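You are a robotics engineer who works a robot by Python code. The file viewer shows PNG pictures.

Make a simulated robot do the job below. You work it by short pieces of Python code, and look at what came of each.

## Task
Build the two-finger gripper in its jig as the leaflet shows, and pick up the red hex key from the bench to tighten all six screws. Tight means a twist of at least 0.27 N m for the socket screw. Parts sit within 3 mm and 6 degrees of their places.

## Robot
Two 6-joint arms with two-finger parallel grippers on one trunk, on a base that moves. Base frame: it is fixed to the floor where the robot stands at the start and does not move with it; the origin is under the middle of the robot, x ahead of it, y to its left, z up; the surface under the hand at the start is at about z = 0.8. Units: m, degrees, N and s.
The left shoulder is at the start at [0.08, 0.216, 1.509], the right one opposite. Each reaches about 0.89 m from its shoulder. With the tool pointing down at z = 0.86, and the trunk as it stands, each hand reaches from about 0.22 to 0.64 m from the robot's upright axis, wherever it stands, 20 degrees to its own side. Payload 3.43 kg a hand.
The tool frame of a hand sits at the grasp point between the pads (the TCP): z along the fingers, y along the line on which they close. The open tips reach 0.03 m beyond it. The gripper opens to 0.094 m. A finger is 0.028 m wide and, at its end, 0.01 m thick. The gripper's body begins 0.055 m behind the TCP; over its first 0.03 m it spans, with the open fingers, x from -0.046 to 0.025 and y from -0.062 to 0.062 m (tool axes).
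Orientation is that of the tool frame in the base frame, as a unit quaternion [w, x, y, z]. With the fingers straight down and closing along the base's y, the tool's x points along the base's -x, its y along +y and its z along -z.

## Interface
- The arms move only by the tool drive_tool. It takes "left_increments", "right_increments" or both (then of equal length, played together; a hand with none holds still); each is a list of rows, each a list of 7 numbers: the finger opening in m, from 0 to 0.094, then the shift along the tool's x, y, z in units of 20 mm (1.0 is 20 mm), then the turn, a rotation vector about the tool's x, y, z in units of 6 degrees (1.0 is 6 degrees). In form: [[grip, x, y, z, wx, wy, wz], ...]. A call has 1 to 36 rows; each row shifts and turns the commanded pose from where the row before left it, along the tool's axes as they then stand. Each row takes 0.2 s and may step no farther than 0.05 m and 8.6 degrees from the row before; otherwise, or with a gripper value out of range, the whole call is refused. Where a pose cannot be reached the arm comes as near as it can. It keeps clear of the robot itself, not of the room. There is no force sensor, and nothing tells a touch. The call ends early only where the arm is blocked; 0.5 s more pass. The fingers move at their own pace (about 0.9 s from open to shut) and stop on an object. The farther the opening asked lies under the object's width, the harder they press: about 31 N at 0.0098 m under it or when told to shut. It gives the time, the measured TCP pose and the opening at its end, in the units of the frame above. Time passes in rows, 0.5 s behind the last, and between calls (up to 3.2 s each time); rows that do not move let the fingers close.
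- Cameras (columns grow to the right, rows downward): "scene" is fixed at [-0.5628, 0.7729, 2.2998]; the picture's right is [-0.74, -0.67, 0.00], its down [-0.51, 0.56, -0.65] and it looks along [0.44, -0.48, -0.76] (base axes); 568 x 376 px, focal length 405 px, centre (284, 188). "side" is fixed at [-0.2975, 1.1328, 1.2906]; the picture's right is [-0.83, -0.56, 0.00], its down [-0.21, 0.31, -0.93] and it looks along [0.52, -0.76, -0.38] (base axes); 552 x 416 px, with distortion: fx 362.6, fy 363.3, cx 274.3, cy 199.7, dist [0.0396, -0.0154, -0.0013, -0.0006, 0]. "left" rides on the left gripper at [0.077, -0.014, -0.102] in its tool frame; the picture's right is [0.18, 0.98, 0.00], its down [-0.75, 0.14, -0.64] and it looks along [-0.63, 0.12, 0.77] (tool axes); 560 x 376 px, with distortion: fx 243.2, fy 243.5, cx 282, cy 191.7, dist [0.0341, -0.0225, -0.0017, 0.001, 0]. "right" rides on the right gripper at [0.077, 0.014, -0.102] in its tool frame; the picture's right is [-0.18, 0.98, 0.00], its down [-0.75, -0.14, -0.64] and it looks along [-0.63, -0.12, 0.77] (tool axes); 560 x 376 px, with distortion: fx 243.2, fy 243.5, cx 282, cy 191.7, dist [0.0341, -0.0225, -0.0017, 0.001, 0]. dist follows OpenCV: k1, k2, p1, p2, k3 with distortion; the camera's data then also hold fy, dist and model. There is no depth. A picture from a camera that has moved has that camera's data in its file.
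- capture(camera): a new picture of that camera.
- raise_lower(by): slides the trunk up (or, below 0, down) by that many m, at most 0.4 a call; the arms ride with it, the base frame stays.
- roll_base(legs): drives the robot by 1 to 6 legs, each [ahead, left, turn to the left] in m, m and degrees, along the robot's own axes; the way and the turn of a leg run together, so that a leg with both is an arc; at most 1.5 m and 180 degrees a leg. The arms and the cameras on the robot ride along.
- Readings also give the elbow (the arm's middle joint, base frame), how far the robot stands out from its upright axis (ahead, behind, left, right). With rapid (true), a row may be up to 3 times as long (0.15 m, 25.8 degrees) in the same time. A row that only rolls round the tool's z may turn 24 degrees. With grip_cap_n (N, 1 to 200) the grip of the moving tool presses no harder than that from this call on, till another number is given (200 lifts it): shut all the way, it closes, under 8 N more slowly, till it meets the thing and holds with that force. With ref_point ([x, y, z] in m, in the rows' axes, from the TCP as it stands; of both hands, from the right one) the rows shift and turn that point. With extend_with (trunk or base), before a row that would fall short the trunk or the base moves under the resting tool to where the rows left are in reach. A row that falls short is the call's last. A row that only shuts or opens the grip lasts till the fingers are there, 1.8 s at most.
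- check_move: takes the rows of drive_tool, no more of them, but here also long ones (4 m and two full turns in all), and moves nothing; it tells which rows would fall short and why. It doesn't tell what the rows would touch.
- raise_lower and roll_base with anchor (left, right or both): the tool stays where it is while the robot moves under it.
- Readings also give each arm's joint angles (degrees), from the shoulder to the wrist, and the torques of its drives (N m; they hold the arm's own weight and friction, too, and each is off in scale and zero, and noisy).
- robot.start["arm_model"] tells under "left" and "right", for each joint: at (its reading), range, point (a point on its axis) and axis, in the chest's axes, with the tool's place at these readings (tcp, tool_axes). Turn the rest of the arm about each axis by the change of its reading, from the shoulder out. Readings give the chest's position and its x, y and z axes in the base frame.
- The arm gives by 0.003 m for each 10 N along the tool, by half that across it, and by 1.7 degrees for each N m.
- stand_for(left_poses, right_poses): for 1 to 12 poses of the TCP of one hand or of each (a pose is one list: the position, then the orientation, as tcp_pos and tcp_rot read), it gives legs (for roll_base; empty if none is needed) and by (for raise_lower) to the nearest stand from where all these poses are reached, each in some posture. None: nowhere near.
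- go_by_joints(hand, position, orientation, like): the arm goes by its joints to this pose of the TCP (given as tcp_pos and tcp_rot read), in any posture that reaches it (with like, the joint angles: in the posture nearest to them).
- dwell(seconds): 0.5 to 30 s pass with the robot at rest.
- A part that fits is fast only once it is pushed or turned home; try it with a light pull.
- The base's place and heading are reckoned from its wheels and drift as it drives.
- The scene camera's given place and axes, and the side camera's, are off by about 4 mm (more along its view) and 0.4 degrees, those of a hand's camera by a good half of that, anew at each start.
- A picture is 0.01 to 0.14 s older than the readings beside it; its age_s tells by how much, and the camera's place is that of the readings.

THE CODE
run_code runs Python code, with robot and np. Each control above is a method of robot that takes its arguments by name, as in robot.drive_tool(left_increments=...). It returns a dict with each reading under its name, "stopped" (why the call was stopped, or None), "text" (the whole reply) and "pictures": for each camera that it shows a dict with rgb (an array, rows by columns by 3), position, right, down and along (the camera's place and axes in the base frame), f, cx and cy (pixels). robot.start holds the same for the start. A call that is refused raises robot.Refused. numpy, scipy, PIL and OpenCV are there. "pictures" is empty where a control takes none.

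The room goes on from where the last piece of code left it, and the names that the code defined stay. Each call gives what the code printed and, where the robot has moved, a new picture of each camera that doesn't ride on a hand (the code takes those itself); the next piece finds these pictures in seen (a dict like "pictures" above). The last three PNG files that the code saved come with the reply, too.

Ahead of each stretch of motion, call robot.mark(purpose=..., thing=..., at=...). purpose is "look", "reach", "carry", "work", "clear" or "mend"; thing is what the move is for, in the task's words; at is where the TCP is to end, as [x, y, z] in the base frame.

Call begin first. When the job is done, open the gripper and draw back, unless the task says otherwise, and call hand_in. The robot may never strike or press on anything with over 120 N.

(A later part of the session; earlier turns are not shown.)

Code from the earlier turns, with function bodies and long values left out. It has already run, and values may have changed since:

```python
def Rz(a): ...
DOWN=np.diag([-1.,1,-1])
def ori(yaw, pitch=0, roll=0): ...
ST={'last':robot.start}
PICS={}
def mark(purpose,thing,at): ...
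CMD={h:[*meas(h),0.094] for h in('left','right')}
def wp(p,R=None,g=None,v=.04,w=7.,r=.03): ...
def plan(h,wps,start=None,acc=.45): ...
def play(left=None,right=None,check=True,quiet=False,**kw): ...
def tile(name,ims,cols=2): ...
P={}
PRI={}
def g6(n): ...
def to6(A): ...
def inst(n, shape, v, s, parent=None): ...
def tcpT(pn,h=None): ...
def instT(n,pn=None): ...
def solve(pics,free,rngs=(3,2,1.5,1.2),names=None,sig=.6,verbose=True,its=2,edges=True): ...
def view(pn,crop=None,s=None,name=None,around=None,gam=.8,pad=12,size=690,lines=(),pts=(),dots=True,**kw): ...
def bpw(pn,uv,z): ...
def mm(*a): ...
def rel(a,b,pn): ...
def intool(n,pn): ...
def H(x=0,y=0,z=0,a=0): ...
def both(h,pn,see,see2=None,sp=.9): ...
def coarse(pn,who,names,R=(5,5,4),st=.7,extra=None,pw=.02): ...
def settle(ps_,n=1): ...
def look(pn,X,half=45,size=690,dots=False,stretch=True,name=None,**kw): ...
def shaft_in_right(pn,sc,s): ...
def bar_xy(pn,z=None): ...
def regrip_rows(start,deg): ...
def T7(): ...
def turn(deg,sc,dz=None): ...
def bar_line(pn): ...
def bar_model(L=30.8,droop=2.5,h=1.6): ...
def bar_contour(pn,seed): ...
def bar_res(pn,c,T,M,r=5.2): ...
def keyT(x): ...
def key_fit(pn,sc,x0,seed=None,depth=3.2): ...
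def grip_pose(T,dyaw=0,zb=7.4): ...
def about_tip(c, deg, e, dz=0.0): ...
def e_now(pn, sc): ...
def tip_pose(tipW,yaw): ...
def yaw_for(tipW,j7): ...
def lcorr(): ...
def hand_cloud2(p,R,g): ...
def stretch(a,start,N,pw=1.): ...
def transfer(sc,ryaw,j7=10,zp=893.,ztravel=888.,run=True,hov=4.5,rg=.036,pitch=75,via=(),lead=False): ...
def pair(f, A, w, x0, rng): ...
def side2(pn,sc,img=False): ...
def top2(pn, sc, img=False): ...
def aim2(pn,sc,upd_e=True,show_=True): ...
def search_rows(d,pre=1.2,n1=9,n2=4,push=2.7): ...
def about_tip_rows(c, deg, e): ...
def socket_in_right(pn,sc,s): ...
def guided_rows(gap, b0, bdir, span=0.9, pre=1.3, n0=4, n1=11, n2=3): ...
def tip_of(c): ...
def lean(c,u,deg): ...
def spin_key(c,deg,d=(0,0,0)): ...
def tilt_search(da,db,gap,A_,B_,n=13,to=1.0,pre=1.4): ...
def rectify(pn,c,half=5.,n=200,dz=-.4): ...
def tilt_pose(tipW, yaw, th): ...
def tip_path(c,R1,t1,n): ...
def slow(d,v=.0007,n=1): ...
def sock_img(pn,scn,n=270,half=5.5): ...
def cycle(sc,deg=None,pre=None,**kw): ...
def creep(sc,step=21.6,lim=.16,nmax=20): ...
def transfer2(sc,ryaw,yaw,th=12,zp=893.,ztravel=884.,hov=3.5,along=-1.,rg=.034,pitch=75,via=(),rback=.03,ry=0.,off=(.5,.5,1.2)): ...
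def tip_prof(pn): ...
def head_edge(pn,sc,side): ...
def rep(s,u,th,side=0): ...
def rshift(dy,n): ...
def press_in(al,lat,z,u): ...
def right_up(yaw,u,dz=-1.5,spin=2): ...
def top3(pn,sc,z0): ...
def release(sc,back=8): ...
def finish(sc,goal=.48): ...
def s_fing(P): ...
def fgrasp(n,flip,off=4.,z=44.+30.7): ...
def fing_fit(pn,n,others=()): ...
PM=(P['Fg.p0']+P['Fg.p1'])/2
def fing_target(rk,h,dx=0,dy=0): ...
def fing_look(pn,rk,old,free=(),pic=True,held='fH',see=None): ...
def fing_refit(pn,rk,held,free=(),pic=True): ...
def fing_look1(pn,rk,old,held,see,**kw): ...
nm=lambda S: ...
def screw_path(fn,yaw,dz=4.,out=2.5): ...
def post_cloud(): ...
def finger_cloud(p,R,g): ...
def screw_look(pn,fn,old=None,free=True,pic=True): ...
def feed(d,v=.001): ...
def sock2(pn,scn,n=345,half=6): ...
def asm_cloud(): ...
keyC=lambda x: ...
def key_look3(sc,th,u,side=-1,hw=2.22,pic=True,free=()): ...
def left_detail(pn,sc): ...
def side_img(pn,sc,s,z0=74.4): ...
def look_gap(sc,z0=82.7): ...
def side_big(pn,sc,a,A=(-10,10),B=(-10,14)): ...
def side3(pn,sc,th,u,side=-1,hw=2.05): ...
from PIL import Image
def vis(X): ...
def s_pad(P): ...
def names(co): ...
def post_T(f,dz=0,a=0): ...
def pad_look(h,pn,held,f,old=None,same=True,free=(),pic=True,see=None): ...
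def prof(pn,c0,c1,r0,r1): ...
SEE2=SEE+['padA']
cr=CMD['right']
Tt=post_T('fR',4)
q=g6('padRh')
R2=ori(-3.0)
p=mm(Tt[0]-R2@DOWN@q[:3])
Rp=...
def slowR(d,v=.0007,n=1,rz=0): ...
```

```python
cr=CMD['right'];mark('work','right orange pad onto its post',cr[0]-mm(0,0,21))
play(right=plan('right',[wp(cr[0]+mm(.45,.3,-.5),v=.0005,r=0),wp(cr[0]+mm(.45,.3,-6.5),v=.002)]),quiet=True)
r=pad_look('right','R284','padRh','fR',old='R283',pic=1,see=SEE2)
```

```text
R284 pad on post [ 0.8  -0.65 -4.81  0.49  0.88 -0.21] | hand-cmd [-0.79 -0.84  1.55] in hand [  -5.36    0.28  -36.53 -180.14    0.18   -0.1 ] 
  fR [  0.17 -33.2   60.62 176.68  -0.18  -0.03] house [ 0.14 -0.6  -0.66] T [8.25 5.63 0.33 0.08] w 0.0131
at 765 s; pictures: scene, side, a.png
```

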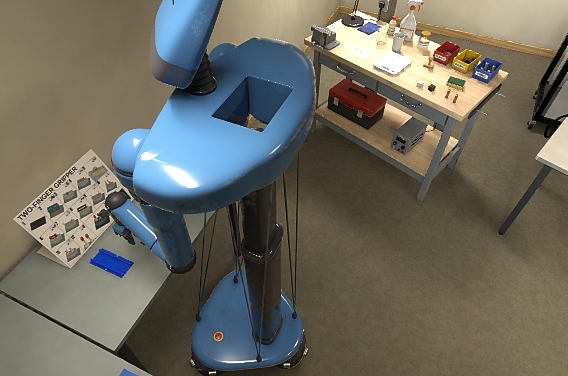

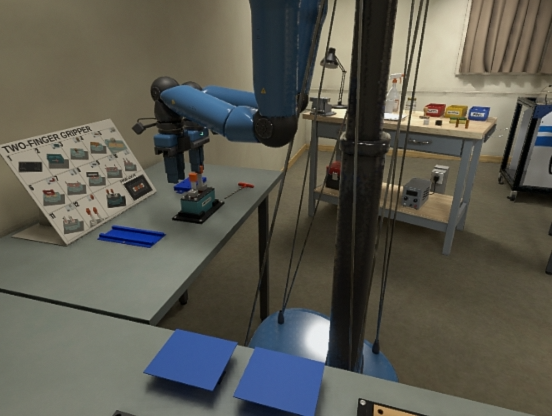

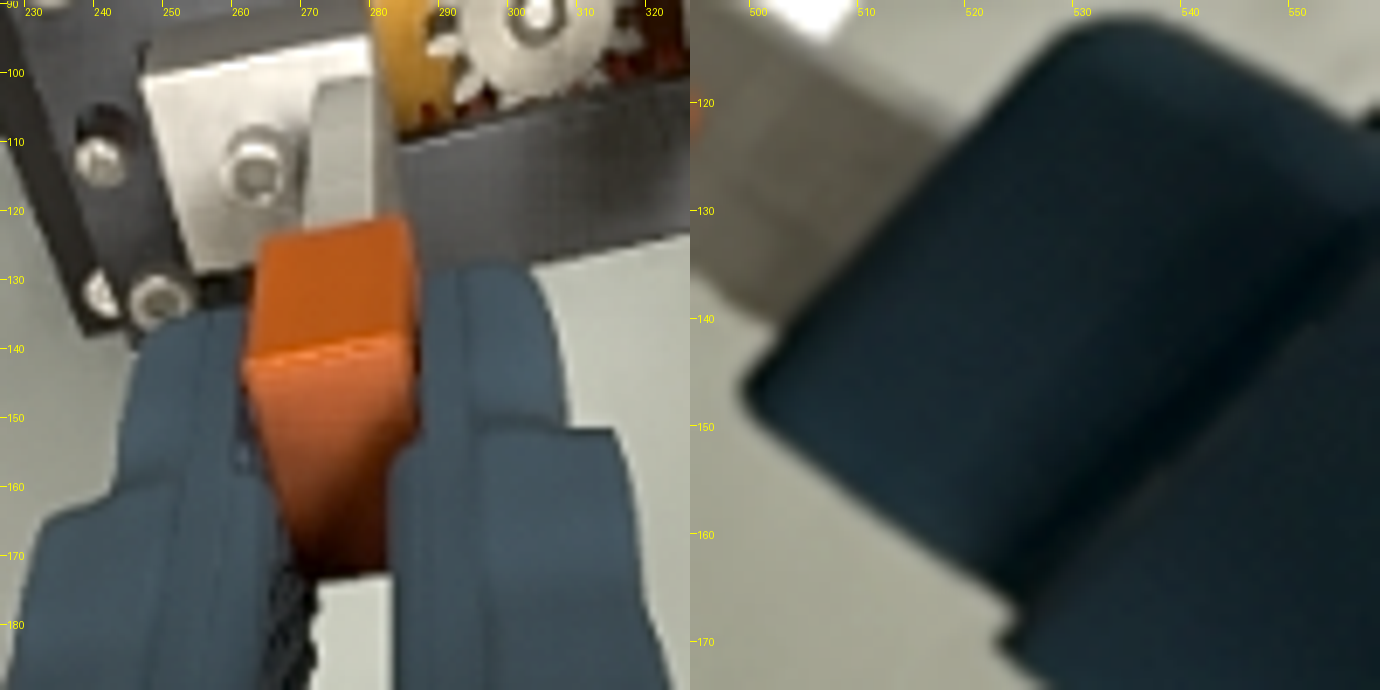

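```python
cr=CMD['right']
play(right=settle(plan('right',[wp(cr[0]+mm(.3,.2,-13.5),R=cr[1]@Rz(-1.5),v=.003,r=0),wp(cr[0]+mm(.3,.2,-23.4),v=.002)])),quiet=True)
r=pad_look('right','R285','padRh','fR',old='R284',pic=1,see=SEE2)
```

```text
R285 pad on post [  0.59  -1.23 -18.21   2.04   0.55  -0.36] | hand-cmd [-0.86 -0.27 11.51] in hand [  -5.45    0.25  -36.46 -179.94    0.11   -0.06] 
  fR [  0.17 -33.09  60.6  176.72  -0.06  -0.01] house [ 0.05 -0.59 -0.51] T [-0.03 -0.99  0.95  0.05] w 0.0131
at 767 s; pictures: scene, side, a.png
```

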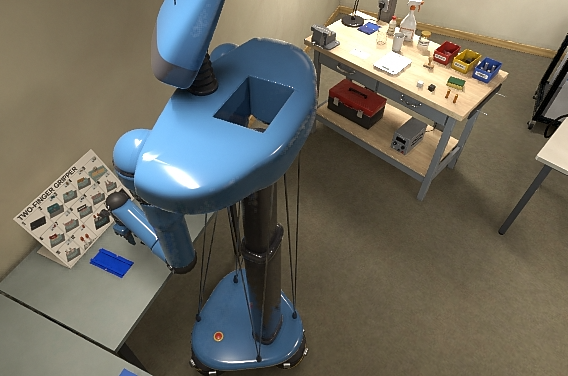

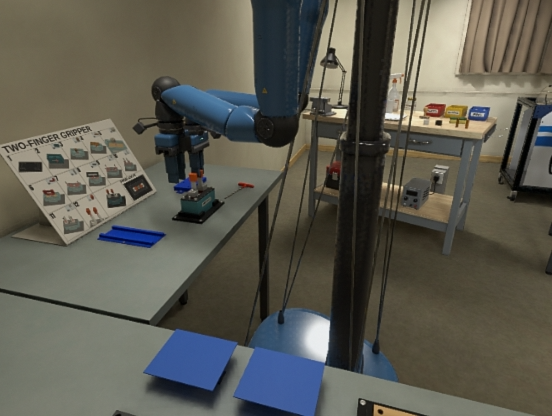

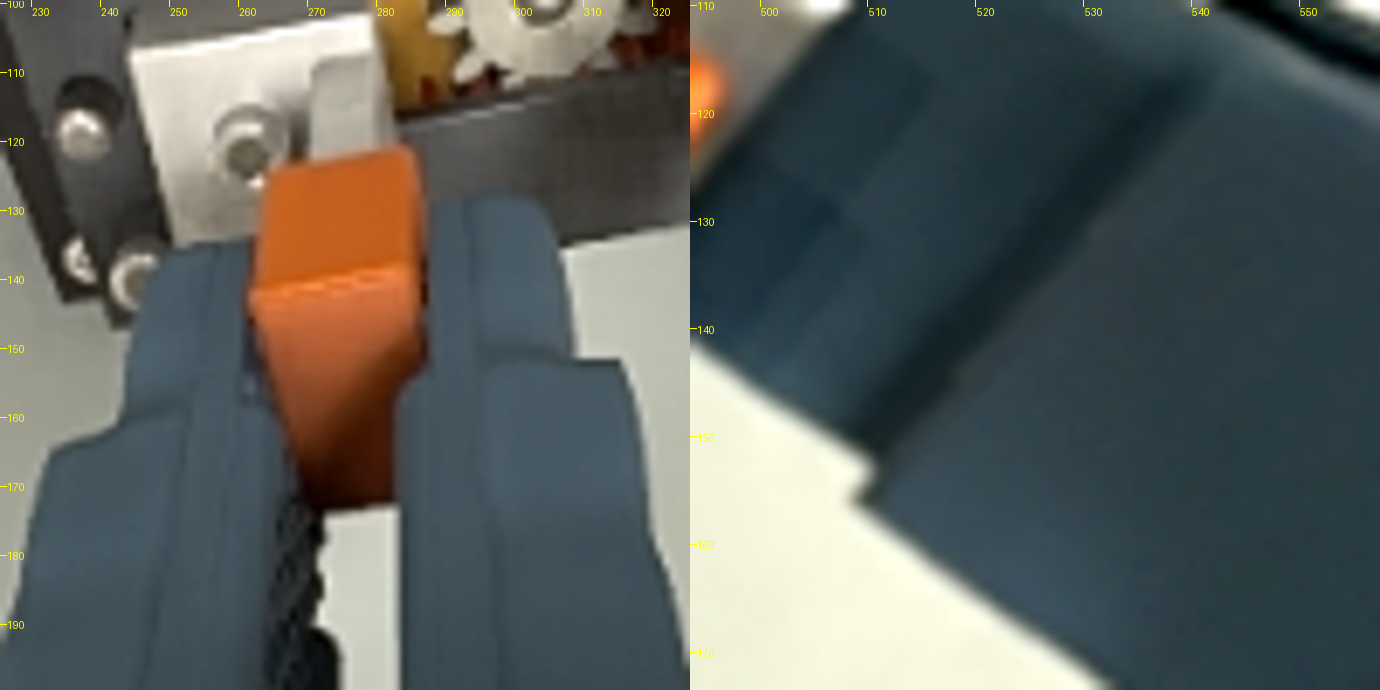

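```python
play(right=slowR([0,0,12.6],v=.003,n=1),quiet=True)
PRI['fR.z']=(60.55,1.2)
r=pad_look('right','R286','padRh','fR',old='R285',pic=False,see=SEE2)
tile('a.png',[view('R285',crop=(235,90,305,160),s=6.5,dots=False),view('R286',crop=(235,90,305,160),s=6.5,dots=False),view('R285o',crop=(460,80,530,150),s=6.5,dots=False),view('R286o',crop=(460,80,530,150),s=6.5,dots=False)],cols=2)
```

```text
R286 pad on post [  0.45  -0.36 -17.98   1.75   0.4   -0.44] | hand-cmd [-0.28 -1.47 -0.5 ] in hand [  -5.42    0.3   -36.5  -179.88    0.11   -0.12] 
  fR [  0.57 -33.22  60.99 177.2   -0.07  -0.04] house [ 0.19 -0.67 -0.65] T [8.49 6.49 0.35 0.  ] w 0.0131
at 769 s; pictures: scene, side, a.png
```

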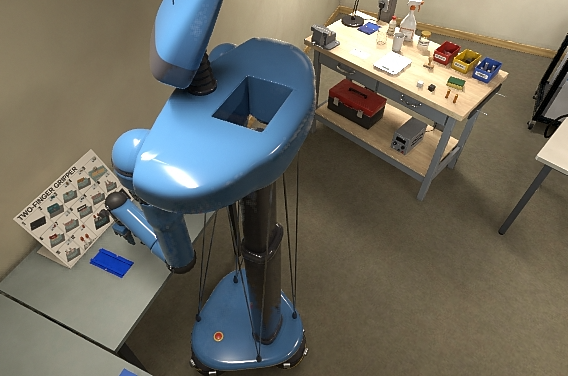

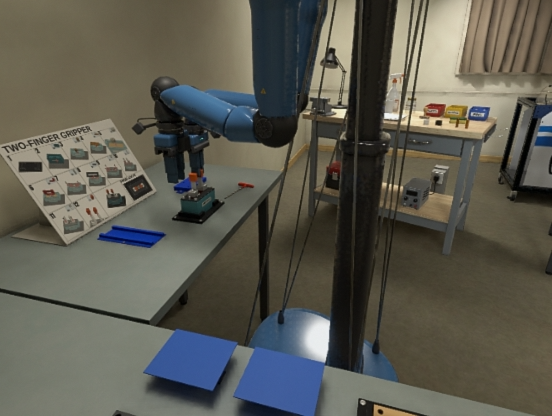

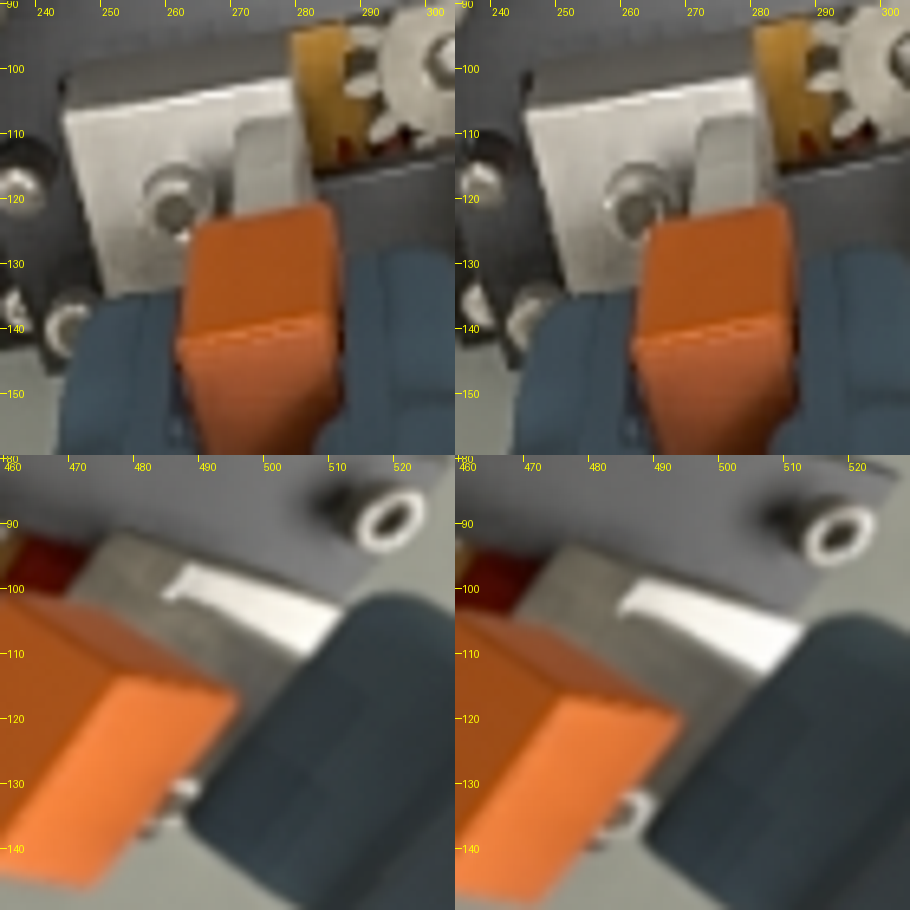

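```python
play(right=slowR([0,.3,2.5],v=.0015,n=1),quiet=True)
r=pad_look('right','R287','padRh','fR',old='R286',pic=False,see=SEE2)
tile('a.png',[view('R286',crop=(235,90,305,160),s=6.5,dots=False),view('R287',crop=(235,90,305,160),s=6.5,dots=False),view('R286o',crop=(460,80,530,150),s=6.5,dots=False),view('R287o',crop=(460,80,530,150),s=6.5,dots=False)],cols=2)
```

```text
R287 pad on post [  0.65  -0.12 -17.94   1.31   0.38  -0.34] | hand-cmd [-0.28 -2.23 -2.21] in hand [  -5.45    0.3   -36.47 -180.06    0.1    -0.12] 
  fR [  0.54 -33.43  61.73 177.26  -0.05  -0.09] house [ 0.38 -0.7  -0.47] T [10.45  7.99  0.4   0.05] w 0.0131
at 769 s; pictures: scene, side, a.png
```

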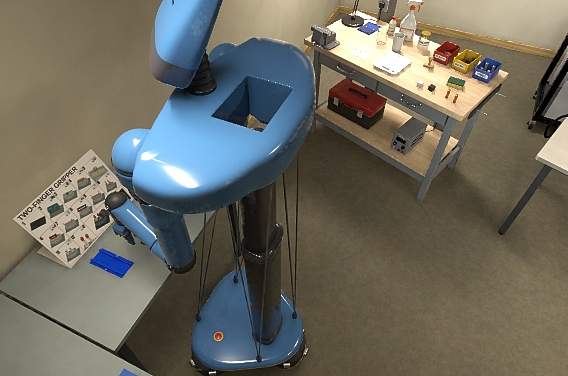

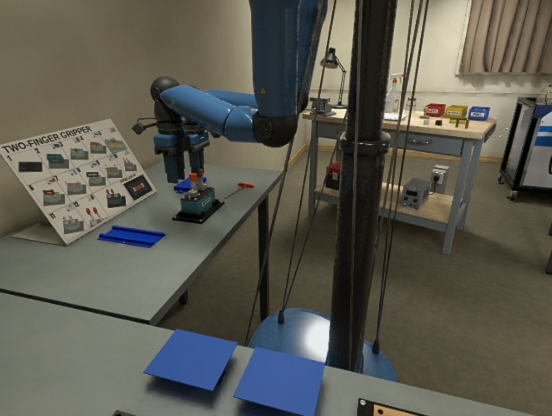

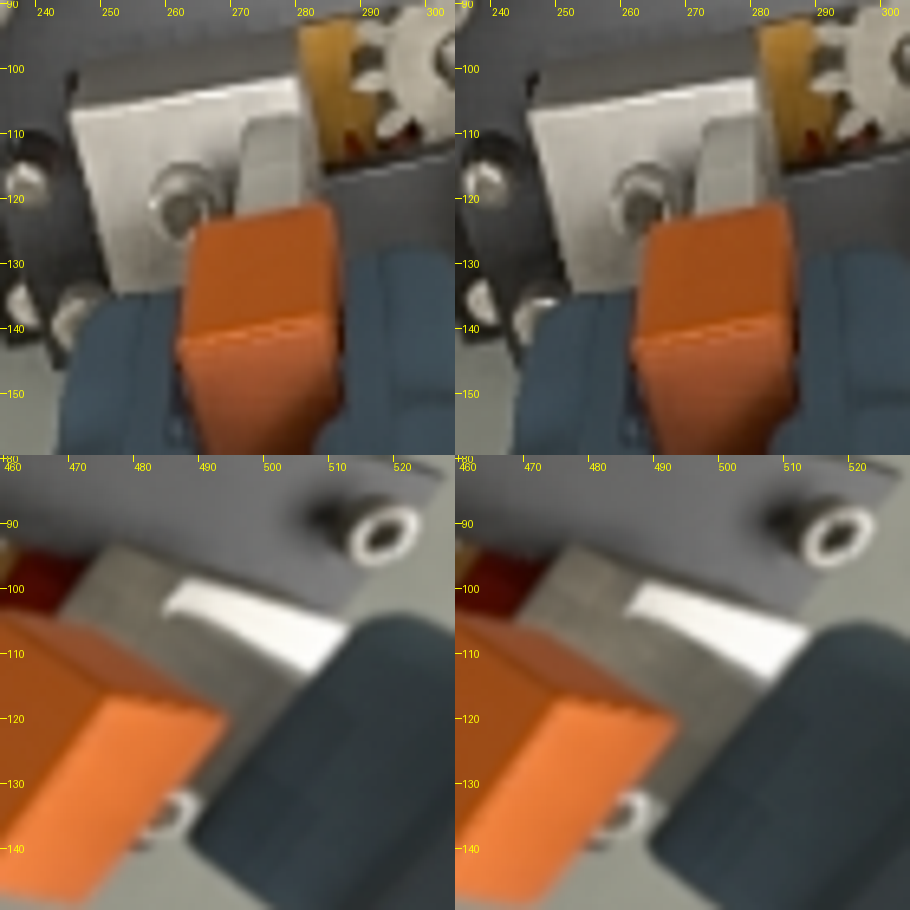

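```python
cr=CMD['right'];mark('clear','right orange pad',mm(385,-150,1000));p=cr[0]+mm(0,-.2,-3.6)
play(right=[[p,cr[1],0],[p,cr[1],0],[p,cr[1],.024]],quiet=True)
PRI['fR.z']=(60.55,.15);P['fR.z']=60.6
inst('padB','pad',[0,PM,P['Fg.hp']-19,0,0,0],[1,1,2,4,1,1],'fR')
SEE3=SEE2+['padB'];pn='R288';o=pn+'o';both('right',pn,SEE3,sp=1.3)
for k in 'xyzabc':P[o+'.'+k]=P['R287o.'+k]
fix=['house','jig','cover'];coarse(pn,pn,fix,R=(3,3,3),st=.6);solve([pn],[pn,'house'],rngs=(2,),names=fix,verbose=False)
solve([pn,o],[pn,o,'house','fL','fR','padB'],rngs=(2,1.5,1.2),verbose=False)
print(g6('padB')-[0,PM,P['Fg.hp'],0,0,0],g6('fL'),g6('fR'),g6('house'),ST['last']['right_gripper_width'])
X=H(0,0,115)[0];tile('a.png',[look(pn,X,half=75,dots=True),look(o,X,half=62,dots=True)])
```

```text
[  0.6154  -0.1693 -17.6659   0.5712   1.0511  -0.4627] [ 0.738  31.5746 60.7717  0.8288  0.2888 -0.0898] [  0.7507 -33.1272  60.5609 177.6437   0.0258  -0.0702] [ 0.6334 -0.5379  0.1224 -0.0896  0.0037  0.0039] 0.0243
at 771 s; pictures: scene, side, a.png
```

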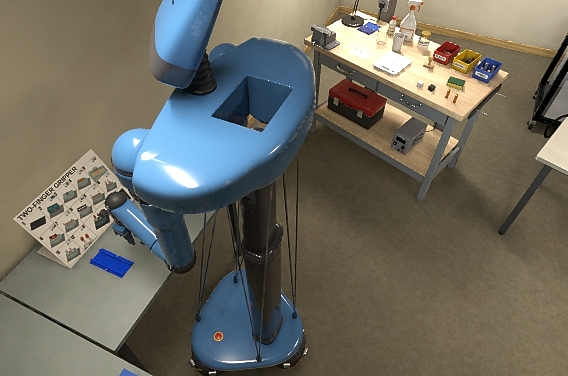

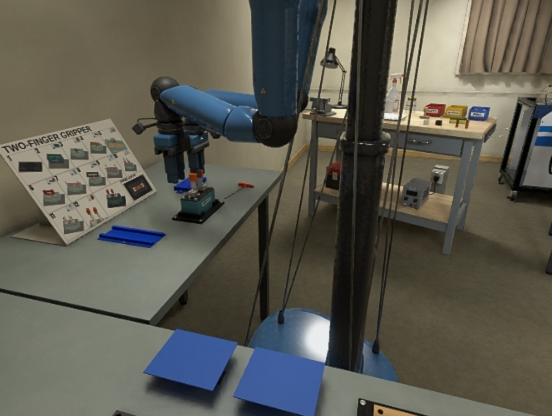

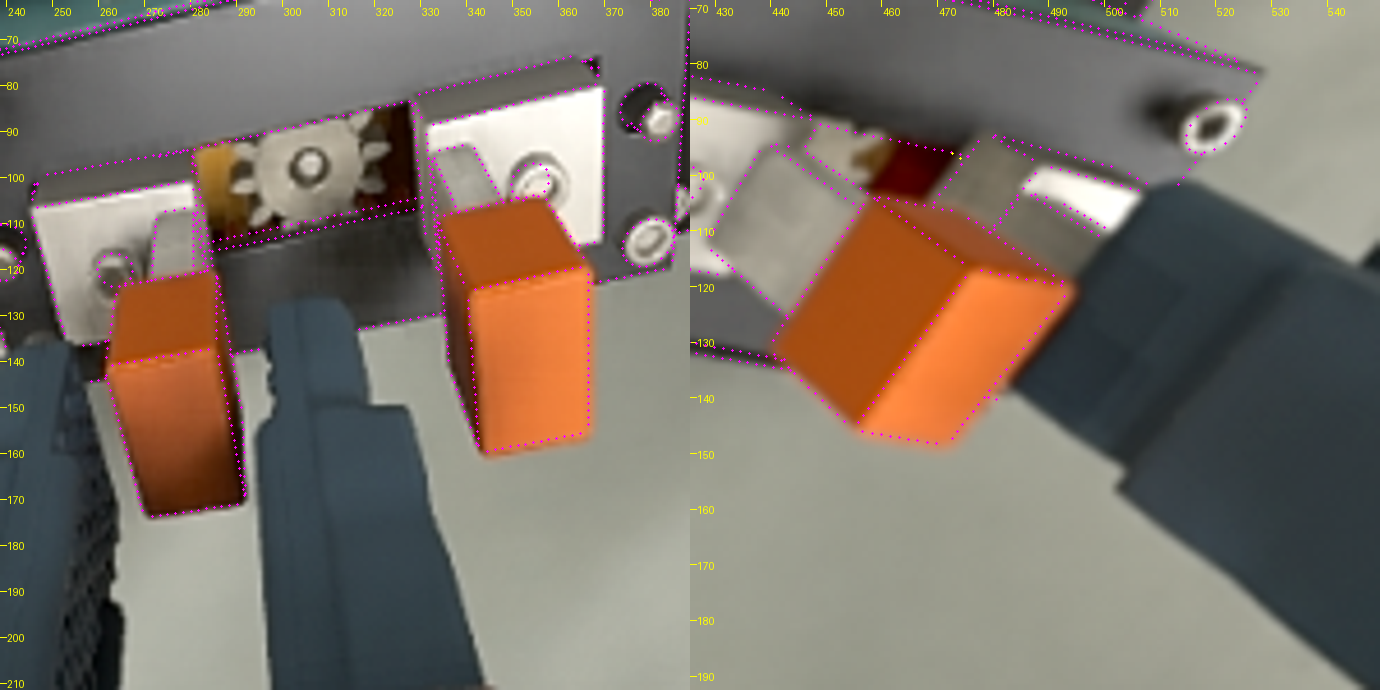

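```python
A0=g6('padA').copy();B0=g6('padB').copy()
for n in('padA','padB'):
    for k in 'bc':PRI[n+'.'+k]=(0,.7)
    PRI[n+'.z']=(P['Fg.hp']-19,3)
solve(['R288'],['padA','padB'],rngs=(2,1.5,1.2),verbose=False)
for n in('padA','padB'):print(n,'R only',(g6(n)-[0,PM,P['Fg.hp'],0,0,0]).round(2),rel(n,'house','R288').round(2))
solve(['R288','R288o'],['padA','padB'],rngs=(2,1.5,1.2),verbose=False)
for n in('padA','padB'):print(n,'both',(g6(n)-[0,PM,P['Fg.hp'],0,0,0]).round(2),rel(n,'house','R288').round(2))
# hand heights by the robot's own readings along the insertion
for p in['L269','L270','L271','L272','L273','L274','R282','R283','R284','R285','R286','R287']:print(p,round(PICS[p]['cmd'][0][2]*1e3,2),round(PICS[p]['tcp'][0][2]*1e3,2),tcpT(p)[0].round(2))
```

```text
padA R only [ -1.27  -0.63 -17.43   0.39  -0.95  -0.28] [ -0.13  19.83 107.28   1.22  -0.66  -0.37]
padB R only [  0.69  -0.16 -17.62   0.57   0.82  -0.41] [  0.5  -21.83 106.86 178.22   0.85  -0.48]
padA both [ -0.31  -0.37 -19.34   0.27  -0.76  -0.57] [  0.82  20.1  105.36   1.1   -0.47  -0.66]
padB both [  0.7   -0.16 -17.61   0.58   0.82  -0.41] [  0.5  -21.83 106.87 178.22   0.85  -0.48]
L269 969.55 970.5 [386.77  22.88 968.7 ]
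L270 963.55 964.8 [387.32  22.55 963.74]
L271 949.05 952.1 [387.74  22.54 951.02]
L272 943.55 950.1 [387.11  22.03 949.49]
L273 940.35 950.0 [387.01  22.17 949.28]
L274 952.05 951.4 [387.58  23.24 950.87]
R282 973.48 973.5 [396.23 -19.84 973.83]
R283 968.48 969.7 [396.11 -20.33 969.79]
R284 961.98 963.7 [396.36 -19.84 963.53]
R285 938.58 950.8 [396.59 -19.07 950.09]
R286 951.18 951.1 [397.17 -20.27 950.69]
R287 953.68 951.9 [397.17 -20.73 951.47]
at 771 s; pictures: none, as the robot has not moved
```

```python
cr=CMD['right'];c=CMD['left'];END=mm(385,-140,1005);mark('clear','right orange pad',END)
Rp=plan('right',[wp(cr[0]+mm(0,0,40),v=.015,r=.012),wp(cr[0]+mm(-2,-25,46),v=.03,r=.01),wp(END,g=.08,v=.03)])
print([((x*1e3).round(),g) for x,R,g in Rp])
play(right=settle(Rp),left=[[c[0],c[1],.08]])
pn='R289';o=pn+'o';both('right',pn,SEE3,sp=1.3)
tile('a.png',[view(pn,crop=(310,0,560,220),s=2.75,dots=False),view(o,crop=(310,0,560,220),s=2.75,dots=False)])
```

```text
[(array([397., -19., 957.]), 0.024), (array([397., -19., 971.]), 0.024), (array([397., -20., 984.]), 0.024), (array([396., -32., 993.]), 0.024), (array([394., -58., 997.]), 0.08), (array([ 391.,  -85., 1000.]), 0.08), (array([ 388., -112., 1002.]), 0.08), (array([ 386., -133., 1004.]), 0.08), (array([ 385., -140., 1005.]), 0.08)]
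left t 772.8 at [0.3689 0.1509 0.9898] err mm [-1.1  0.9 -0.2] cam err [-2.1  0.3 -1.4] rot [0.09 0.18 0.08] grip 0.0804
right t 772.8 at [ 0.3858 -0.1416  1.0039] err mm [ 0.8 -1.6 -1.1] cam err [ 0.7 -1.4 -0.6] rot [ 0.21 -0.34 -0.  ] grip 0.0798
at 773 s; pictures: scene, side, a.png
```

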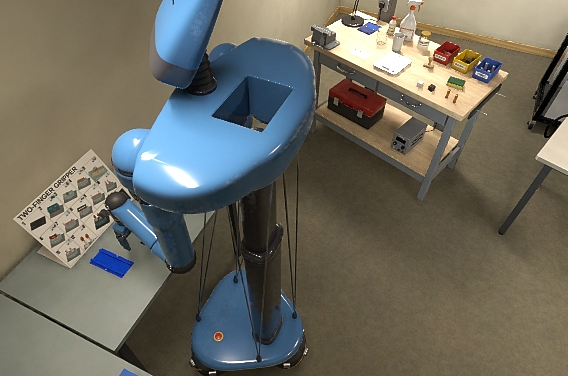

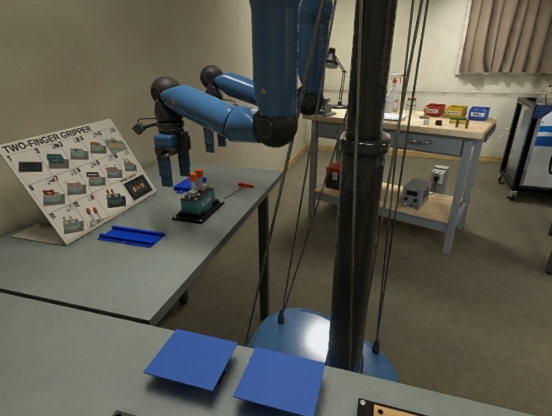

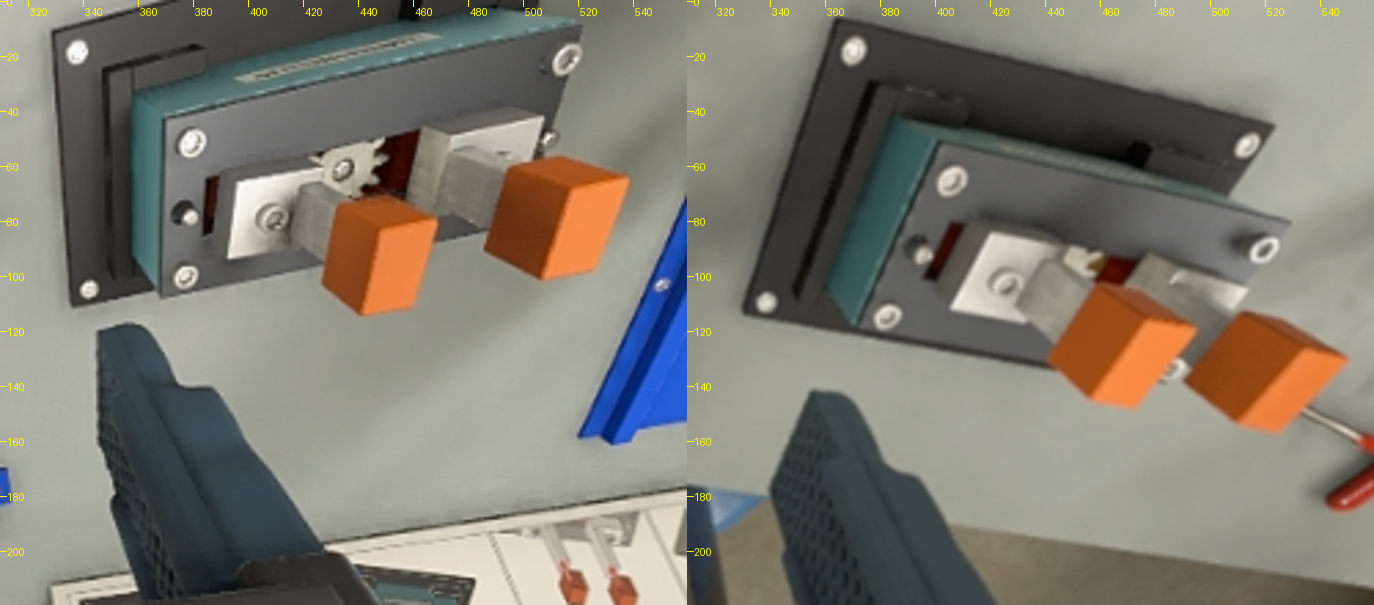

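```python
for k in 'xyzabc':P[o+'.'+k]=P['R288o.'+k]
fix=['house','jig','cover'];print(coarse(pn,pn,fix,R=(3,3,3),st=.6));solve([pn,o],[pn,o,'house'],rngs=(2,1.5),names=fix,verbose=False)
solve([pn,o],[pn,o,'house','fL','fR','padA','padB'],rngs=(2,1.5,1.2),verbose=False)
for n in('padA','padB'):print(n,(g6(n)-[0,PM,P['Fg.hp'],0,0,0]).round(2),rel(n,'house',pn).round(2))
for n in('house','cover','fL','fR'):print(n,g6(n).round(2))
up=lambda a,box,s:Image.fromarray(a).crop(box).resize(((box[2]-box[0])*s,(box[3]-box[1])*s),Image.LANCZOS)
st=robot.start['pictures'];print(list(st))
tile('a.png',[view(pn,crop=(310,0,560,220),s=2.75,dots=True),view(o,crop=(310,0,560,220),s=2.75,dots=True)])
tile('b.png',[view(pn,s=1.25,crop=(0,0,560,376),dots=False),view(o,s=1.25,crop=(0,0,560,376),dots=False)])
tile('c.png',[up(st['side']['rgb'],(0,100,340,330),2),up(seen['side']['rgb'],(0,100,340,330),2)])
```

```text
(array([ 0.6,  0. , -1.2]), 0.69)
padA [ -0.14  -0.2  -18.6   -0.48  -0.66  -0.39] [  0.87  20.18 105.86   0.28  -0.64  -0.4 ]
padB [ -0.04  -0.03 -18.53   1.66   0.69   0.35] [  1.46 -22.06 105.96 178.68   0.67   0.46]
house [ 0.43 -0.35  0.13 -0.1   0.   -0.  ]
cover [-0.08 -0.05 56.12 -0.27  0.01 -0.01]
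fL [ 0.85 31.55 60.56  0.76  0.02 -0.01]
fR [  0.83 -33.32  60.61 177.02  -0.01   0.11]
['scene', 'right', 'left', 'side']
at 773 s; pictures: a.png, b.png, c.png
```

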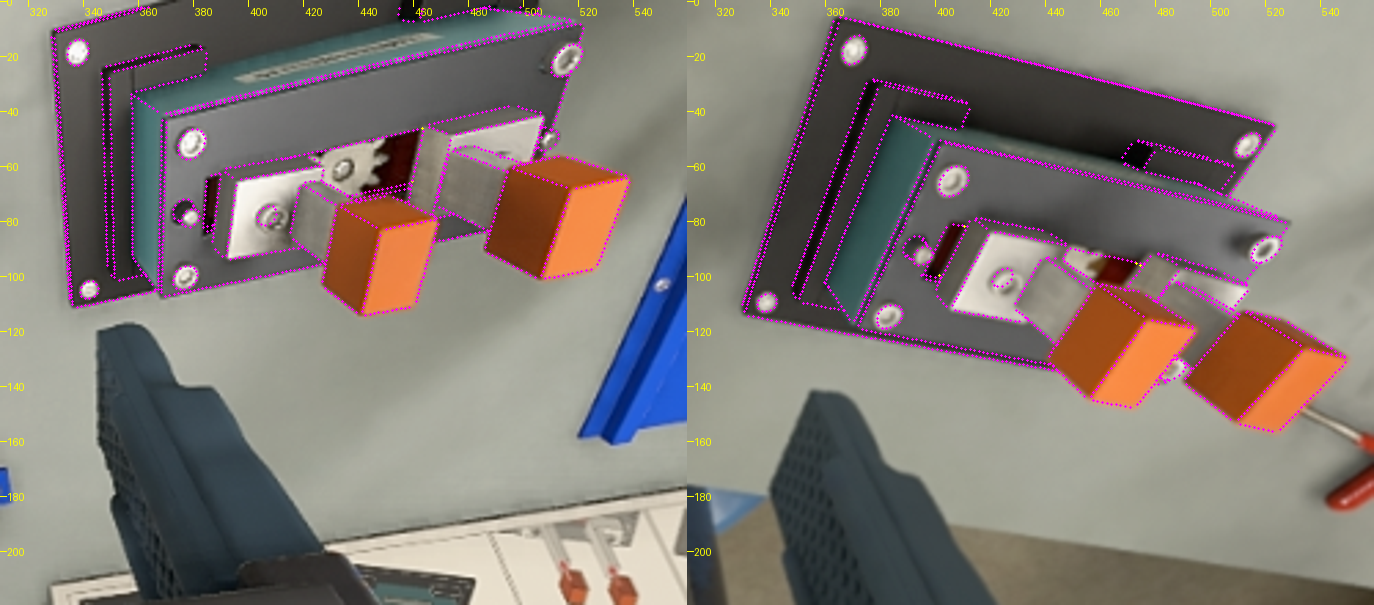

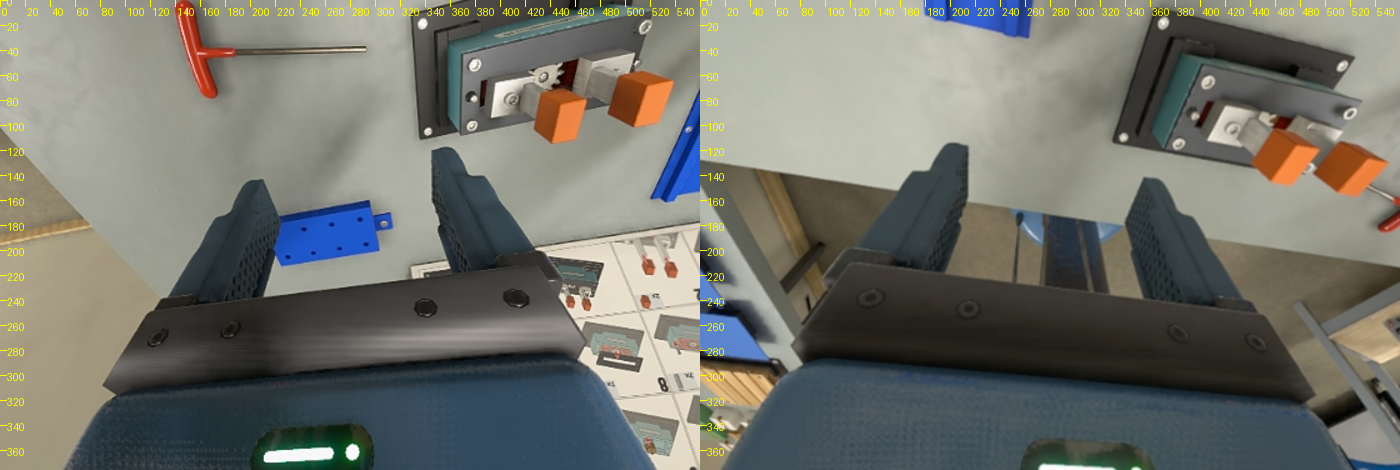

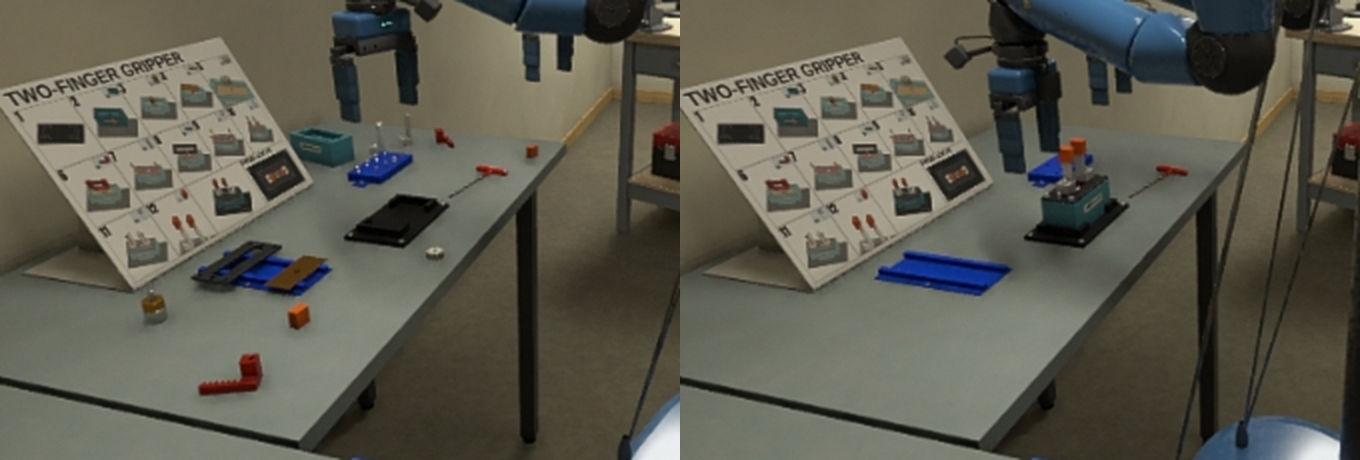

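```python
TB=instT('padB');print(to6(TB).round(2),H(0,-20.7,105.9)[0].round(2))
RB=ori(to6(TB)[3]-180 if to6(TB)[3]>0 else to6(TB)[3]+180);gB=mm(TB[0]-RB@[5.4,0,36.6])+mm(.3,0,0);print(gB)
mark('mend','right finger and pad, 2 mm toward their place',gB)
Rp=plan('right',[wp(gB+mm(0,-4,44),R=RB,g=.026,v=.03,r=.014),wp(gB+mm(0,0,22),v=.012,r=0),wp(gB,v=.008)])
print([((x*1e3).round(),g) for x,R,g in Rp])
play(right=settle(Rp),quiet=True)
def asm_look(pn,old,free=('fL','fR','padB')):
    o=pn+'o';both('right',pn,SEE3,sp=1.3)
    for k in 'xyzabc':P[o+'.'+k]=P[old+'o.'+k]
    coarse(pn,pn,fix,R=(3,3,3),st=.6);solve([pn,o],[pn,o,'house'],rngs=(2,1.5),names=fix,verbose=False)
    solve([pn,o],[pn,o,'house']+list(free),rngs=(2,1.5,1.2),verbose=False)
    print(pn,'house',g6('house')[[0,1,3]].round(2),'fL',g6('fL').round(2),'fR',g6('fR').round(2),'\n padB in house',rel('padB','house',pn).round(2),'in tool',intool('padB',pn).round(2),'hand-cmd',(tcpT(pn)[0]-CMD['right'][0]*1e3).round(2),ST['last']['right_gripper_width'])
asm_look('R290','R289',free=('fL','fR'))
tile('a.png',[look('R290',H(0,0,115)[0],half=75,dots=True)])
```

```text
[393.05 -19.58 913.23 178.73   0.67   0.46] [391.59 -18.23 913.17]
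[ 0.3988 -0.0197  0.9498]
[(array([ 386., -131., 1004.]), 0.026), (array([ 389., -107., 1002.]), 0.026), (array([392., -78., 999.]), 0.026), (array([396., -49., 996.]), 0.026), (array([398., -28., 992.]), 0.026), (array([399., -22., 982.]), 0.026), (array([399., -20., 971.]), 0.026), (array([399., -20., 964.]), 0.026), (array([399., -20., 956.]), 0.026), (array([399., -20., 950.]), 0.026)]
R290 house [ 0.61 -0.54 -0.21] fL [ 0.66 31.57 60.6   0.91  0.07 -0.06] fR [  0.79 -32.98  60.63 177.42   0.1   -0.22] 
 padB in house [  1.25 -21.97 106.05 179.08   0.8    0.13] in tool [  -6.83    1.51  -36.85 -179.37    0.55    0.17] hand-cmd [ 0.85 -1.73  0.35] 0.0257
at 775 s; pictures: scene, side, a.png
```

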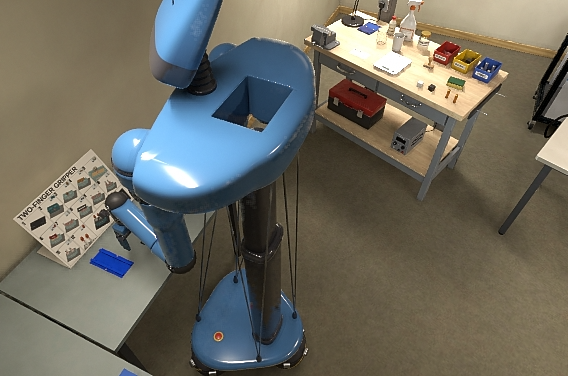

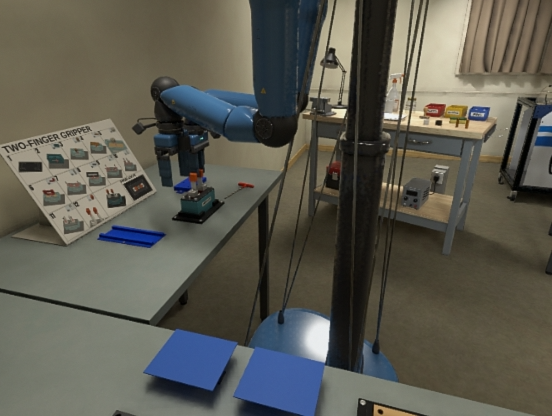

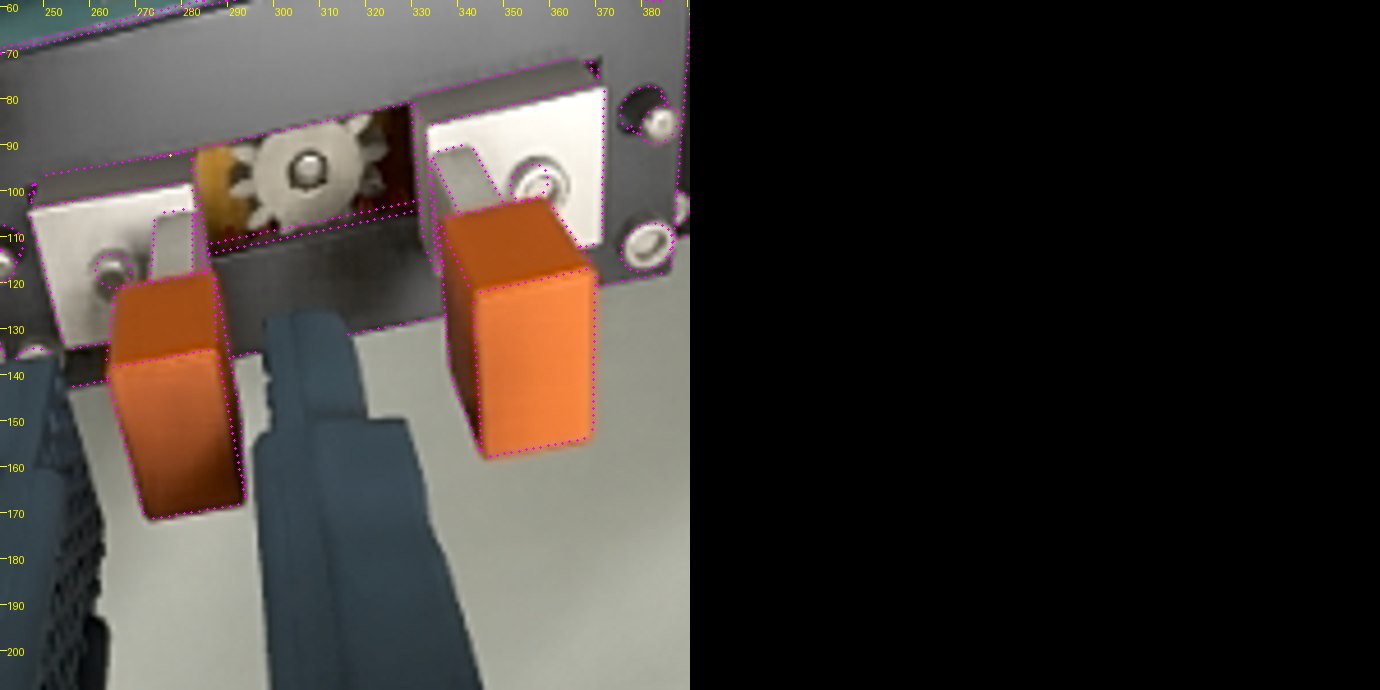

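```python
cr=CMD['right'];p=cr[0]+mm(0,1.5,0);R_=cr[1]@Rz(-.6);p2=p+mm(-1.7,1.6,0.2);R3=R_@Rz(-1.8)
play(right=[[p,R_,.018],[p,R_,0],[p,R_,0],[(p+p2)/2,R_@Rz(-.9),0],[p2,R3,0],[p2,R3,0]],quiet=True)
asm_look('R291','R290',free=('fL','fR'))
tile('a.png',[look('R291',H(0,0,115)[0],half=75,dots=True)])
```

```text
R291 house [ 0.66 -0.62 -0.18] fL [ 0.65 31.67 60.62  1.03  0.06 -0.03] fR [  0.06 -31.79  60.59 179.34  -0.04   0.09] 
 padB in house [   0.27  -20.52  105.94 -179.      0.64    0.44] in tool [ -5.63  -0.21 -36.23 179.92   0.31   0.47] hand-cmd [ 0.43 -1.42 -0.57] 0.0129
at 777 s; pictures: scene, side, a.png
```

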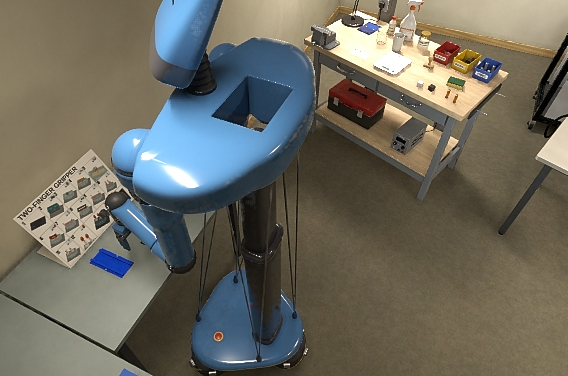

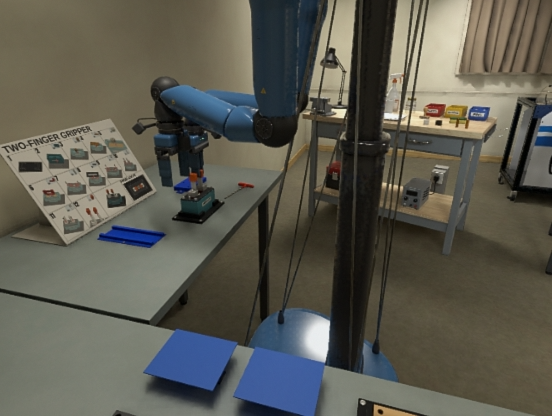

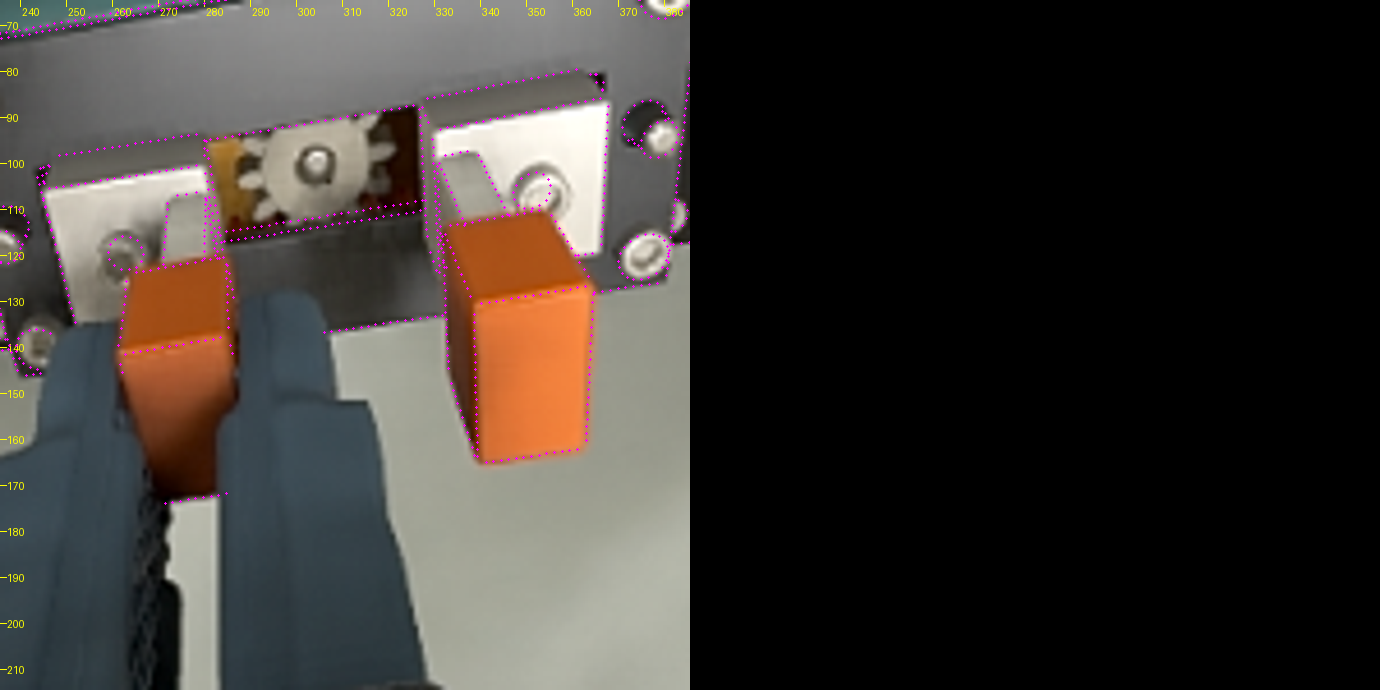

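```python
cr=CMD['right'];mark('clear','right orange pad',END)
play(right=[[cr[0],cr[1],.025]],quiet=True)
asm_look('R292','R291',free=('fL','fR'))
```

```text
R292 house [ 0.59 -0.44 -0.19] fL [ 0.78 31.6  60.61  0.89  0.07  0.01] fR [  0.4  -31.32  60.61 180.18   0.12  -0.16] 
 padB in house [   0.32  -20.25  106.01 -178.17    0.81    0.19] in tool [  -6.12   -0.33  -36.9  -179.33    0.57    0.13] hand-cmd [ 0.94 -0.79  0.16] 0.0251
at 778 s; pictures: scene, side
```

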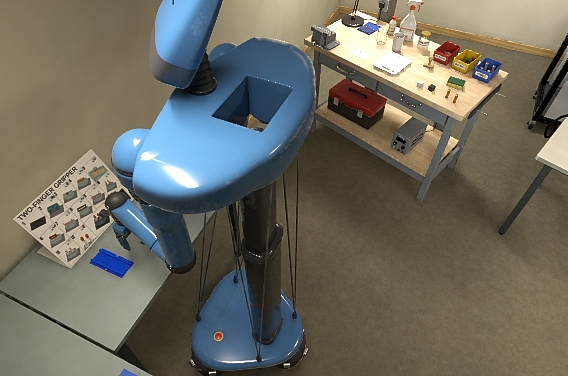

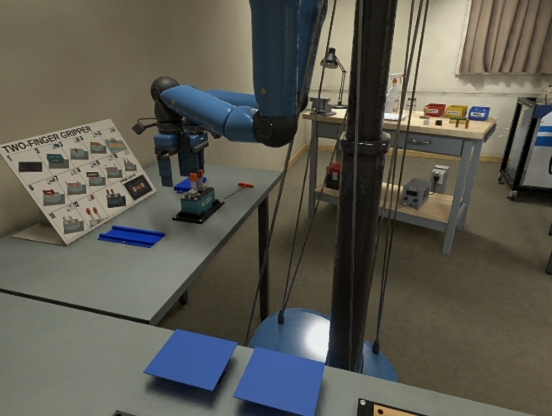

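```python
cr=CMD['right']
Rp=plan('right',[wp(cr[0]+mm(0,0,40),v=.015,r=.012),wp(cr[0]+mm(-2,-25,46),v=.03,r=.01),wp(END,g=.08,v=.03)])
play(right=settle(Rp))
asm_look('R293','R292',free=('fL','fR','padA','padB'))
for n in('padA','padB'):print(n,(g6(n)-[0,PM,P['Fg.hp'],0,0,0]).round(2),rel(n,'house','R293').round(2))
kb=bpw('R293',(162,42),807);print(kb)
tile('a.png',[view('R293',crop=(110,0,560,220),s=2,dots=False),view('R293o',crop=(310,0,560,220),s=2,dots=False)])
```

```text
right t 780.3 at [ 0.3842 -0.1434  1.006 ] err mm [-0.8 -3.4  1. ] cam err [-0.1 -3.6  1. ] rot [0.05 0.11 0.1 ] grip 0.0802
R293 house [ 0.56 -0.45 -0.13] fL [ 0.8  31.69 60.61  0.95 -0.01 -0.02] fR [  0.26 -31.61  60.63 180.09  -0.02   0.1 ] 
 padB in house [   0.43  -20.31  105.85 -179.18    0.72    0.51] in tool [  9.92 123.35 -91.71 179.61   0.82   0.79] hand-cmd [ 0.04 -1.92 -0.75] 0.0802
padA [ -0.09  -0.34 -18.67  -1.57  -0.61  -0.38] [  0.88  20.2  105.86  -0.62  -0.62  -0.4 ]
padB [ -0.17  -0.05 -18.67   0.72   0.74   0.41] [   0.43  -20.31  105.85 -179.18    0.72    0.51]
[ 333.0258 -259.393   807.    ]
at 780 s; pictures: scene, side, a.png
```

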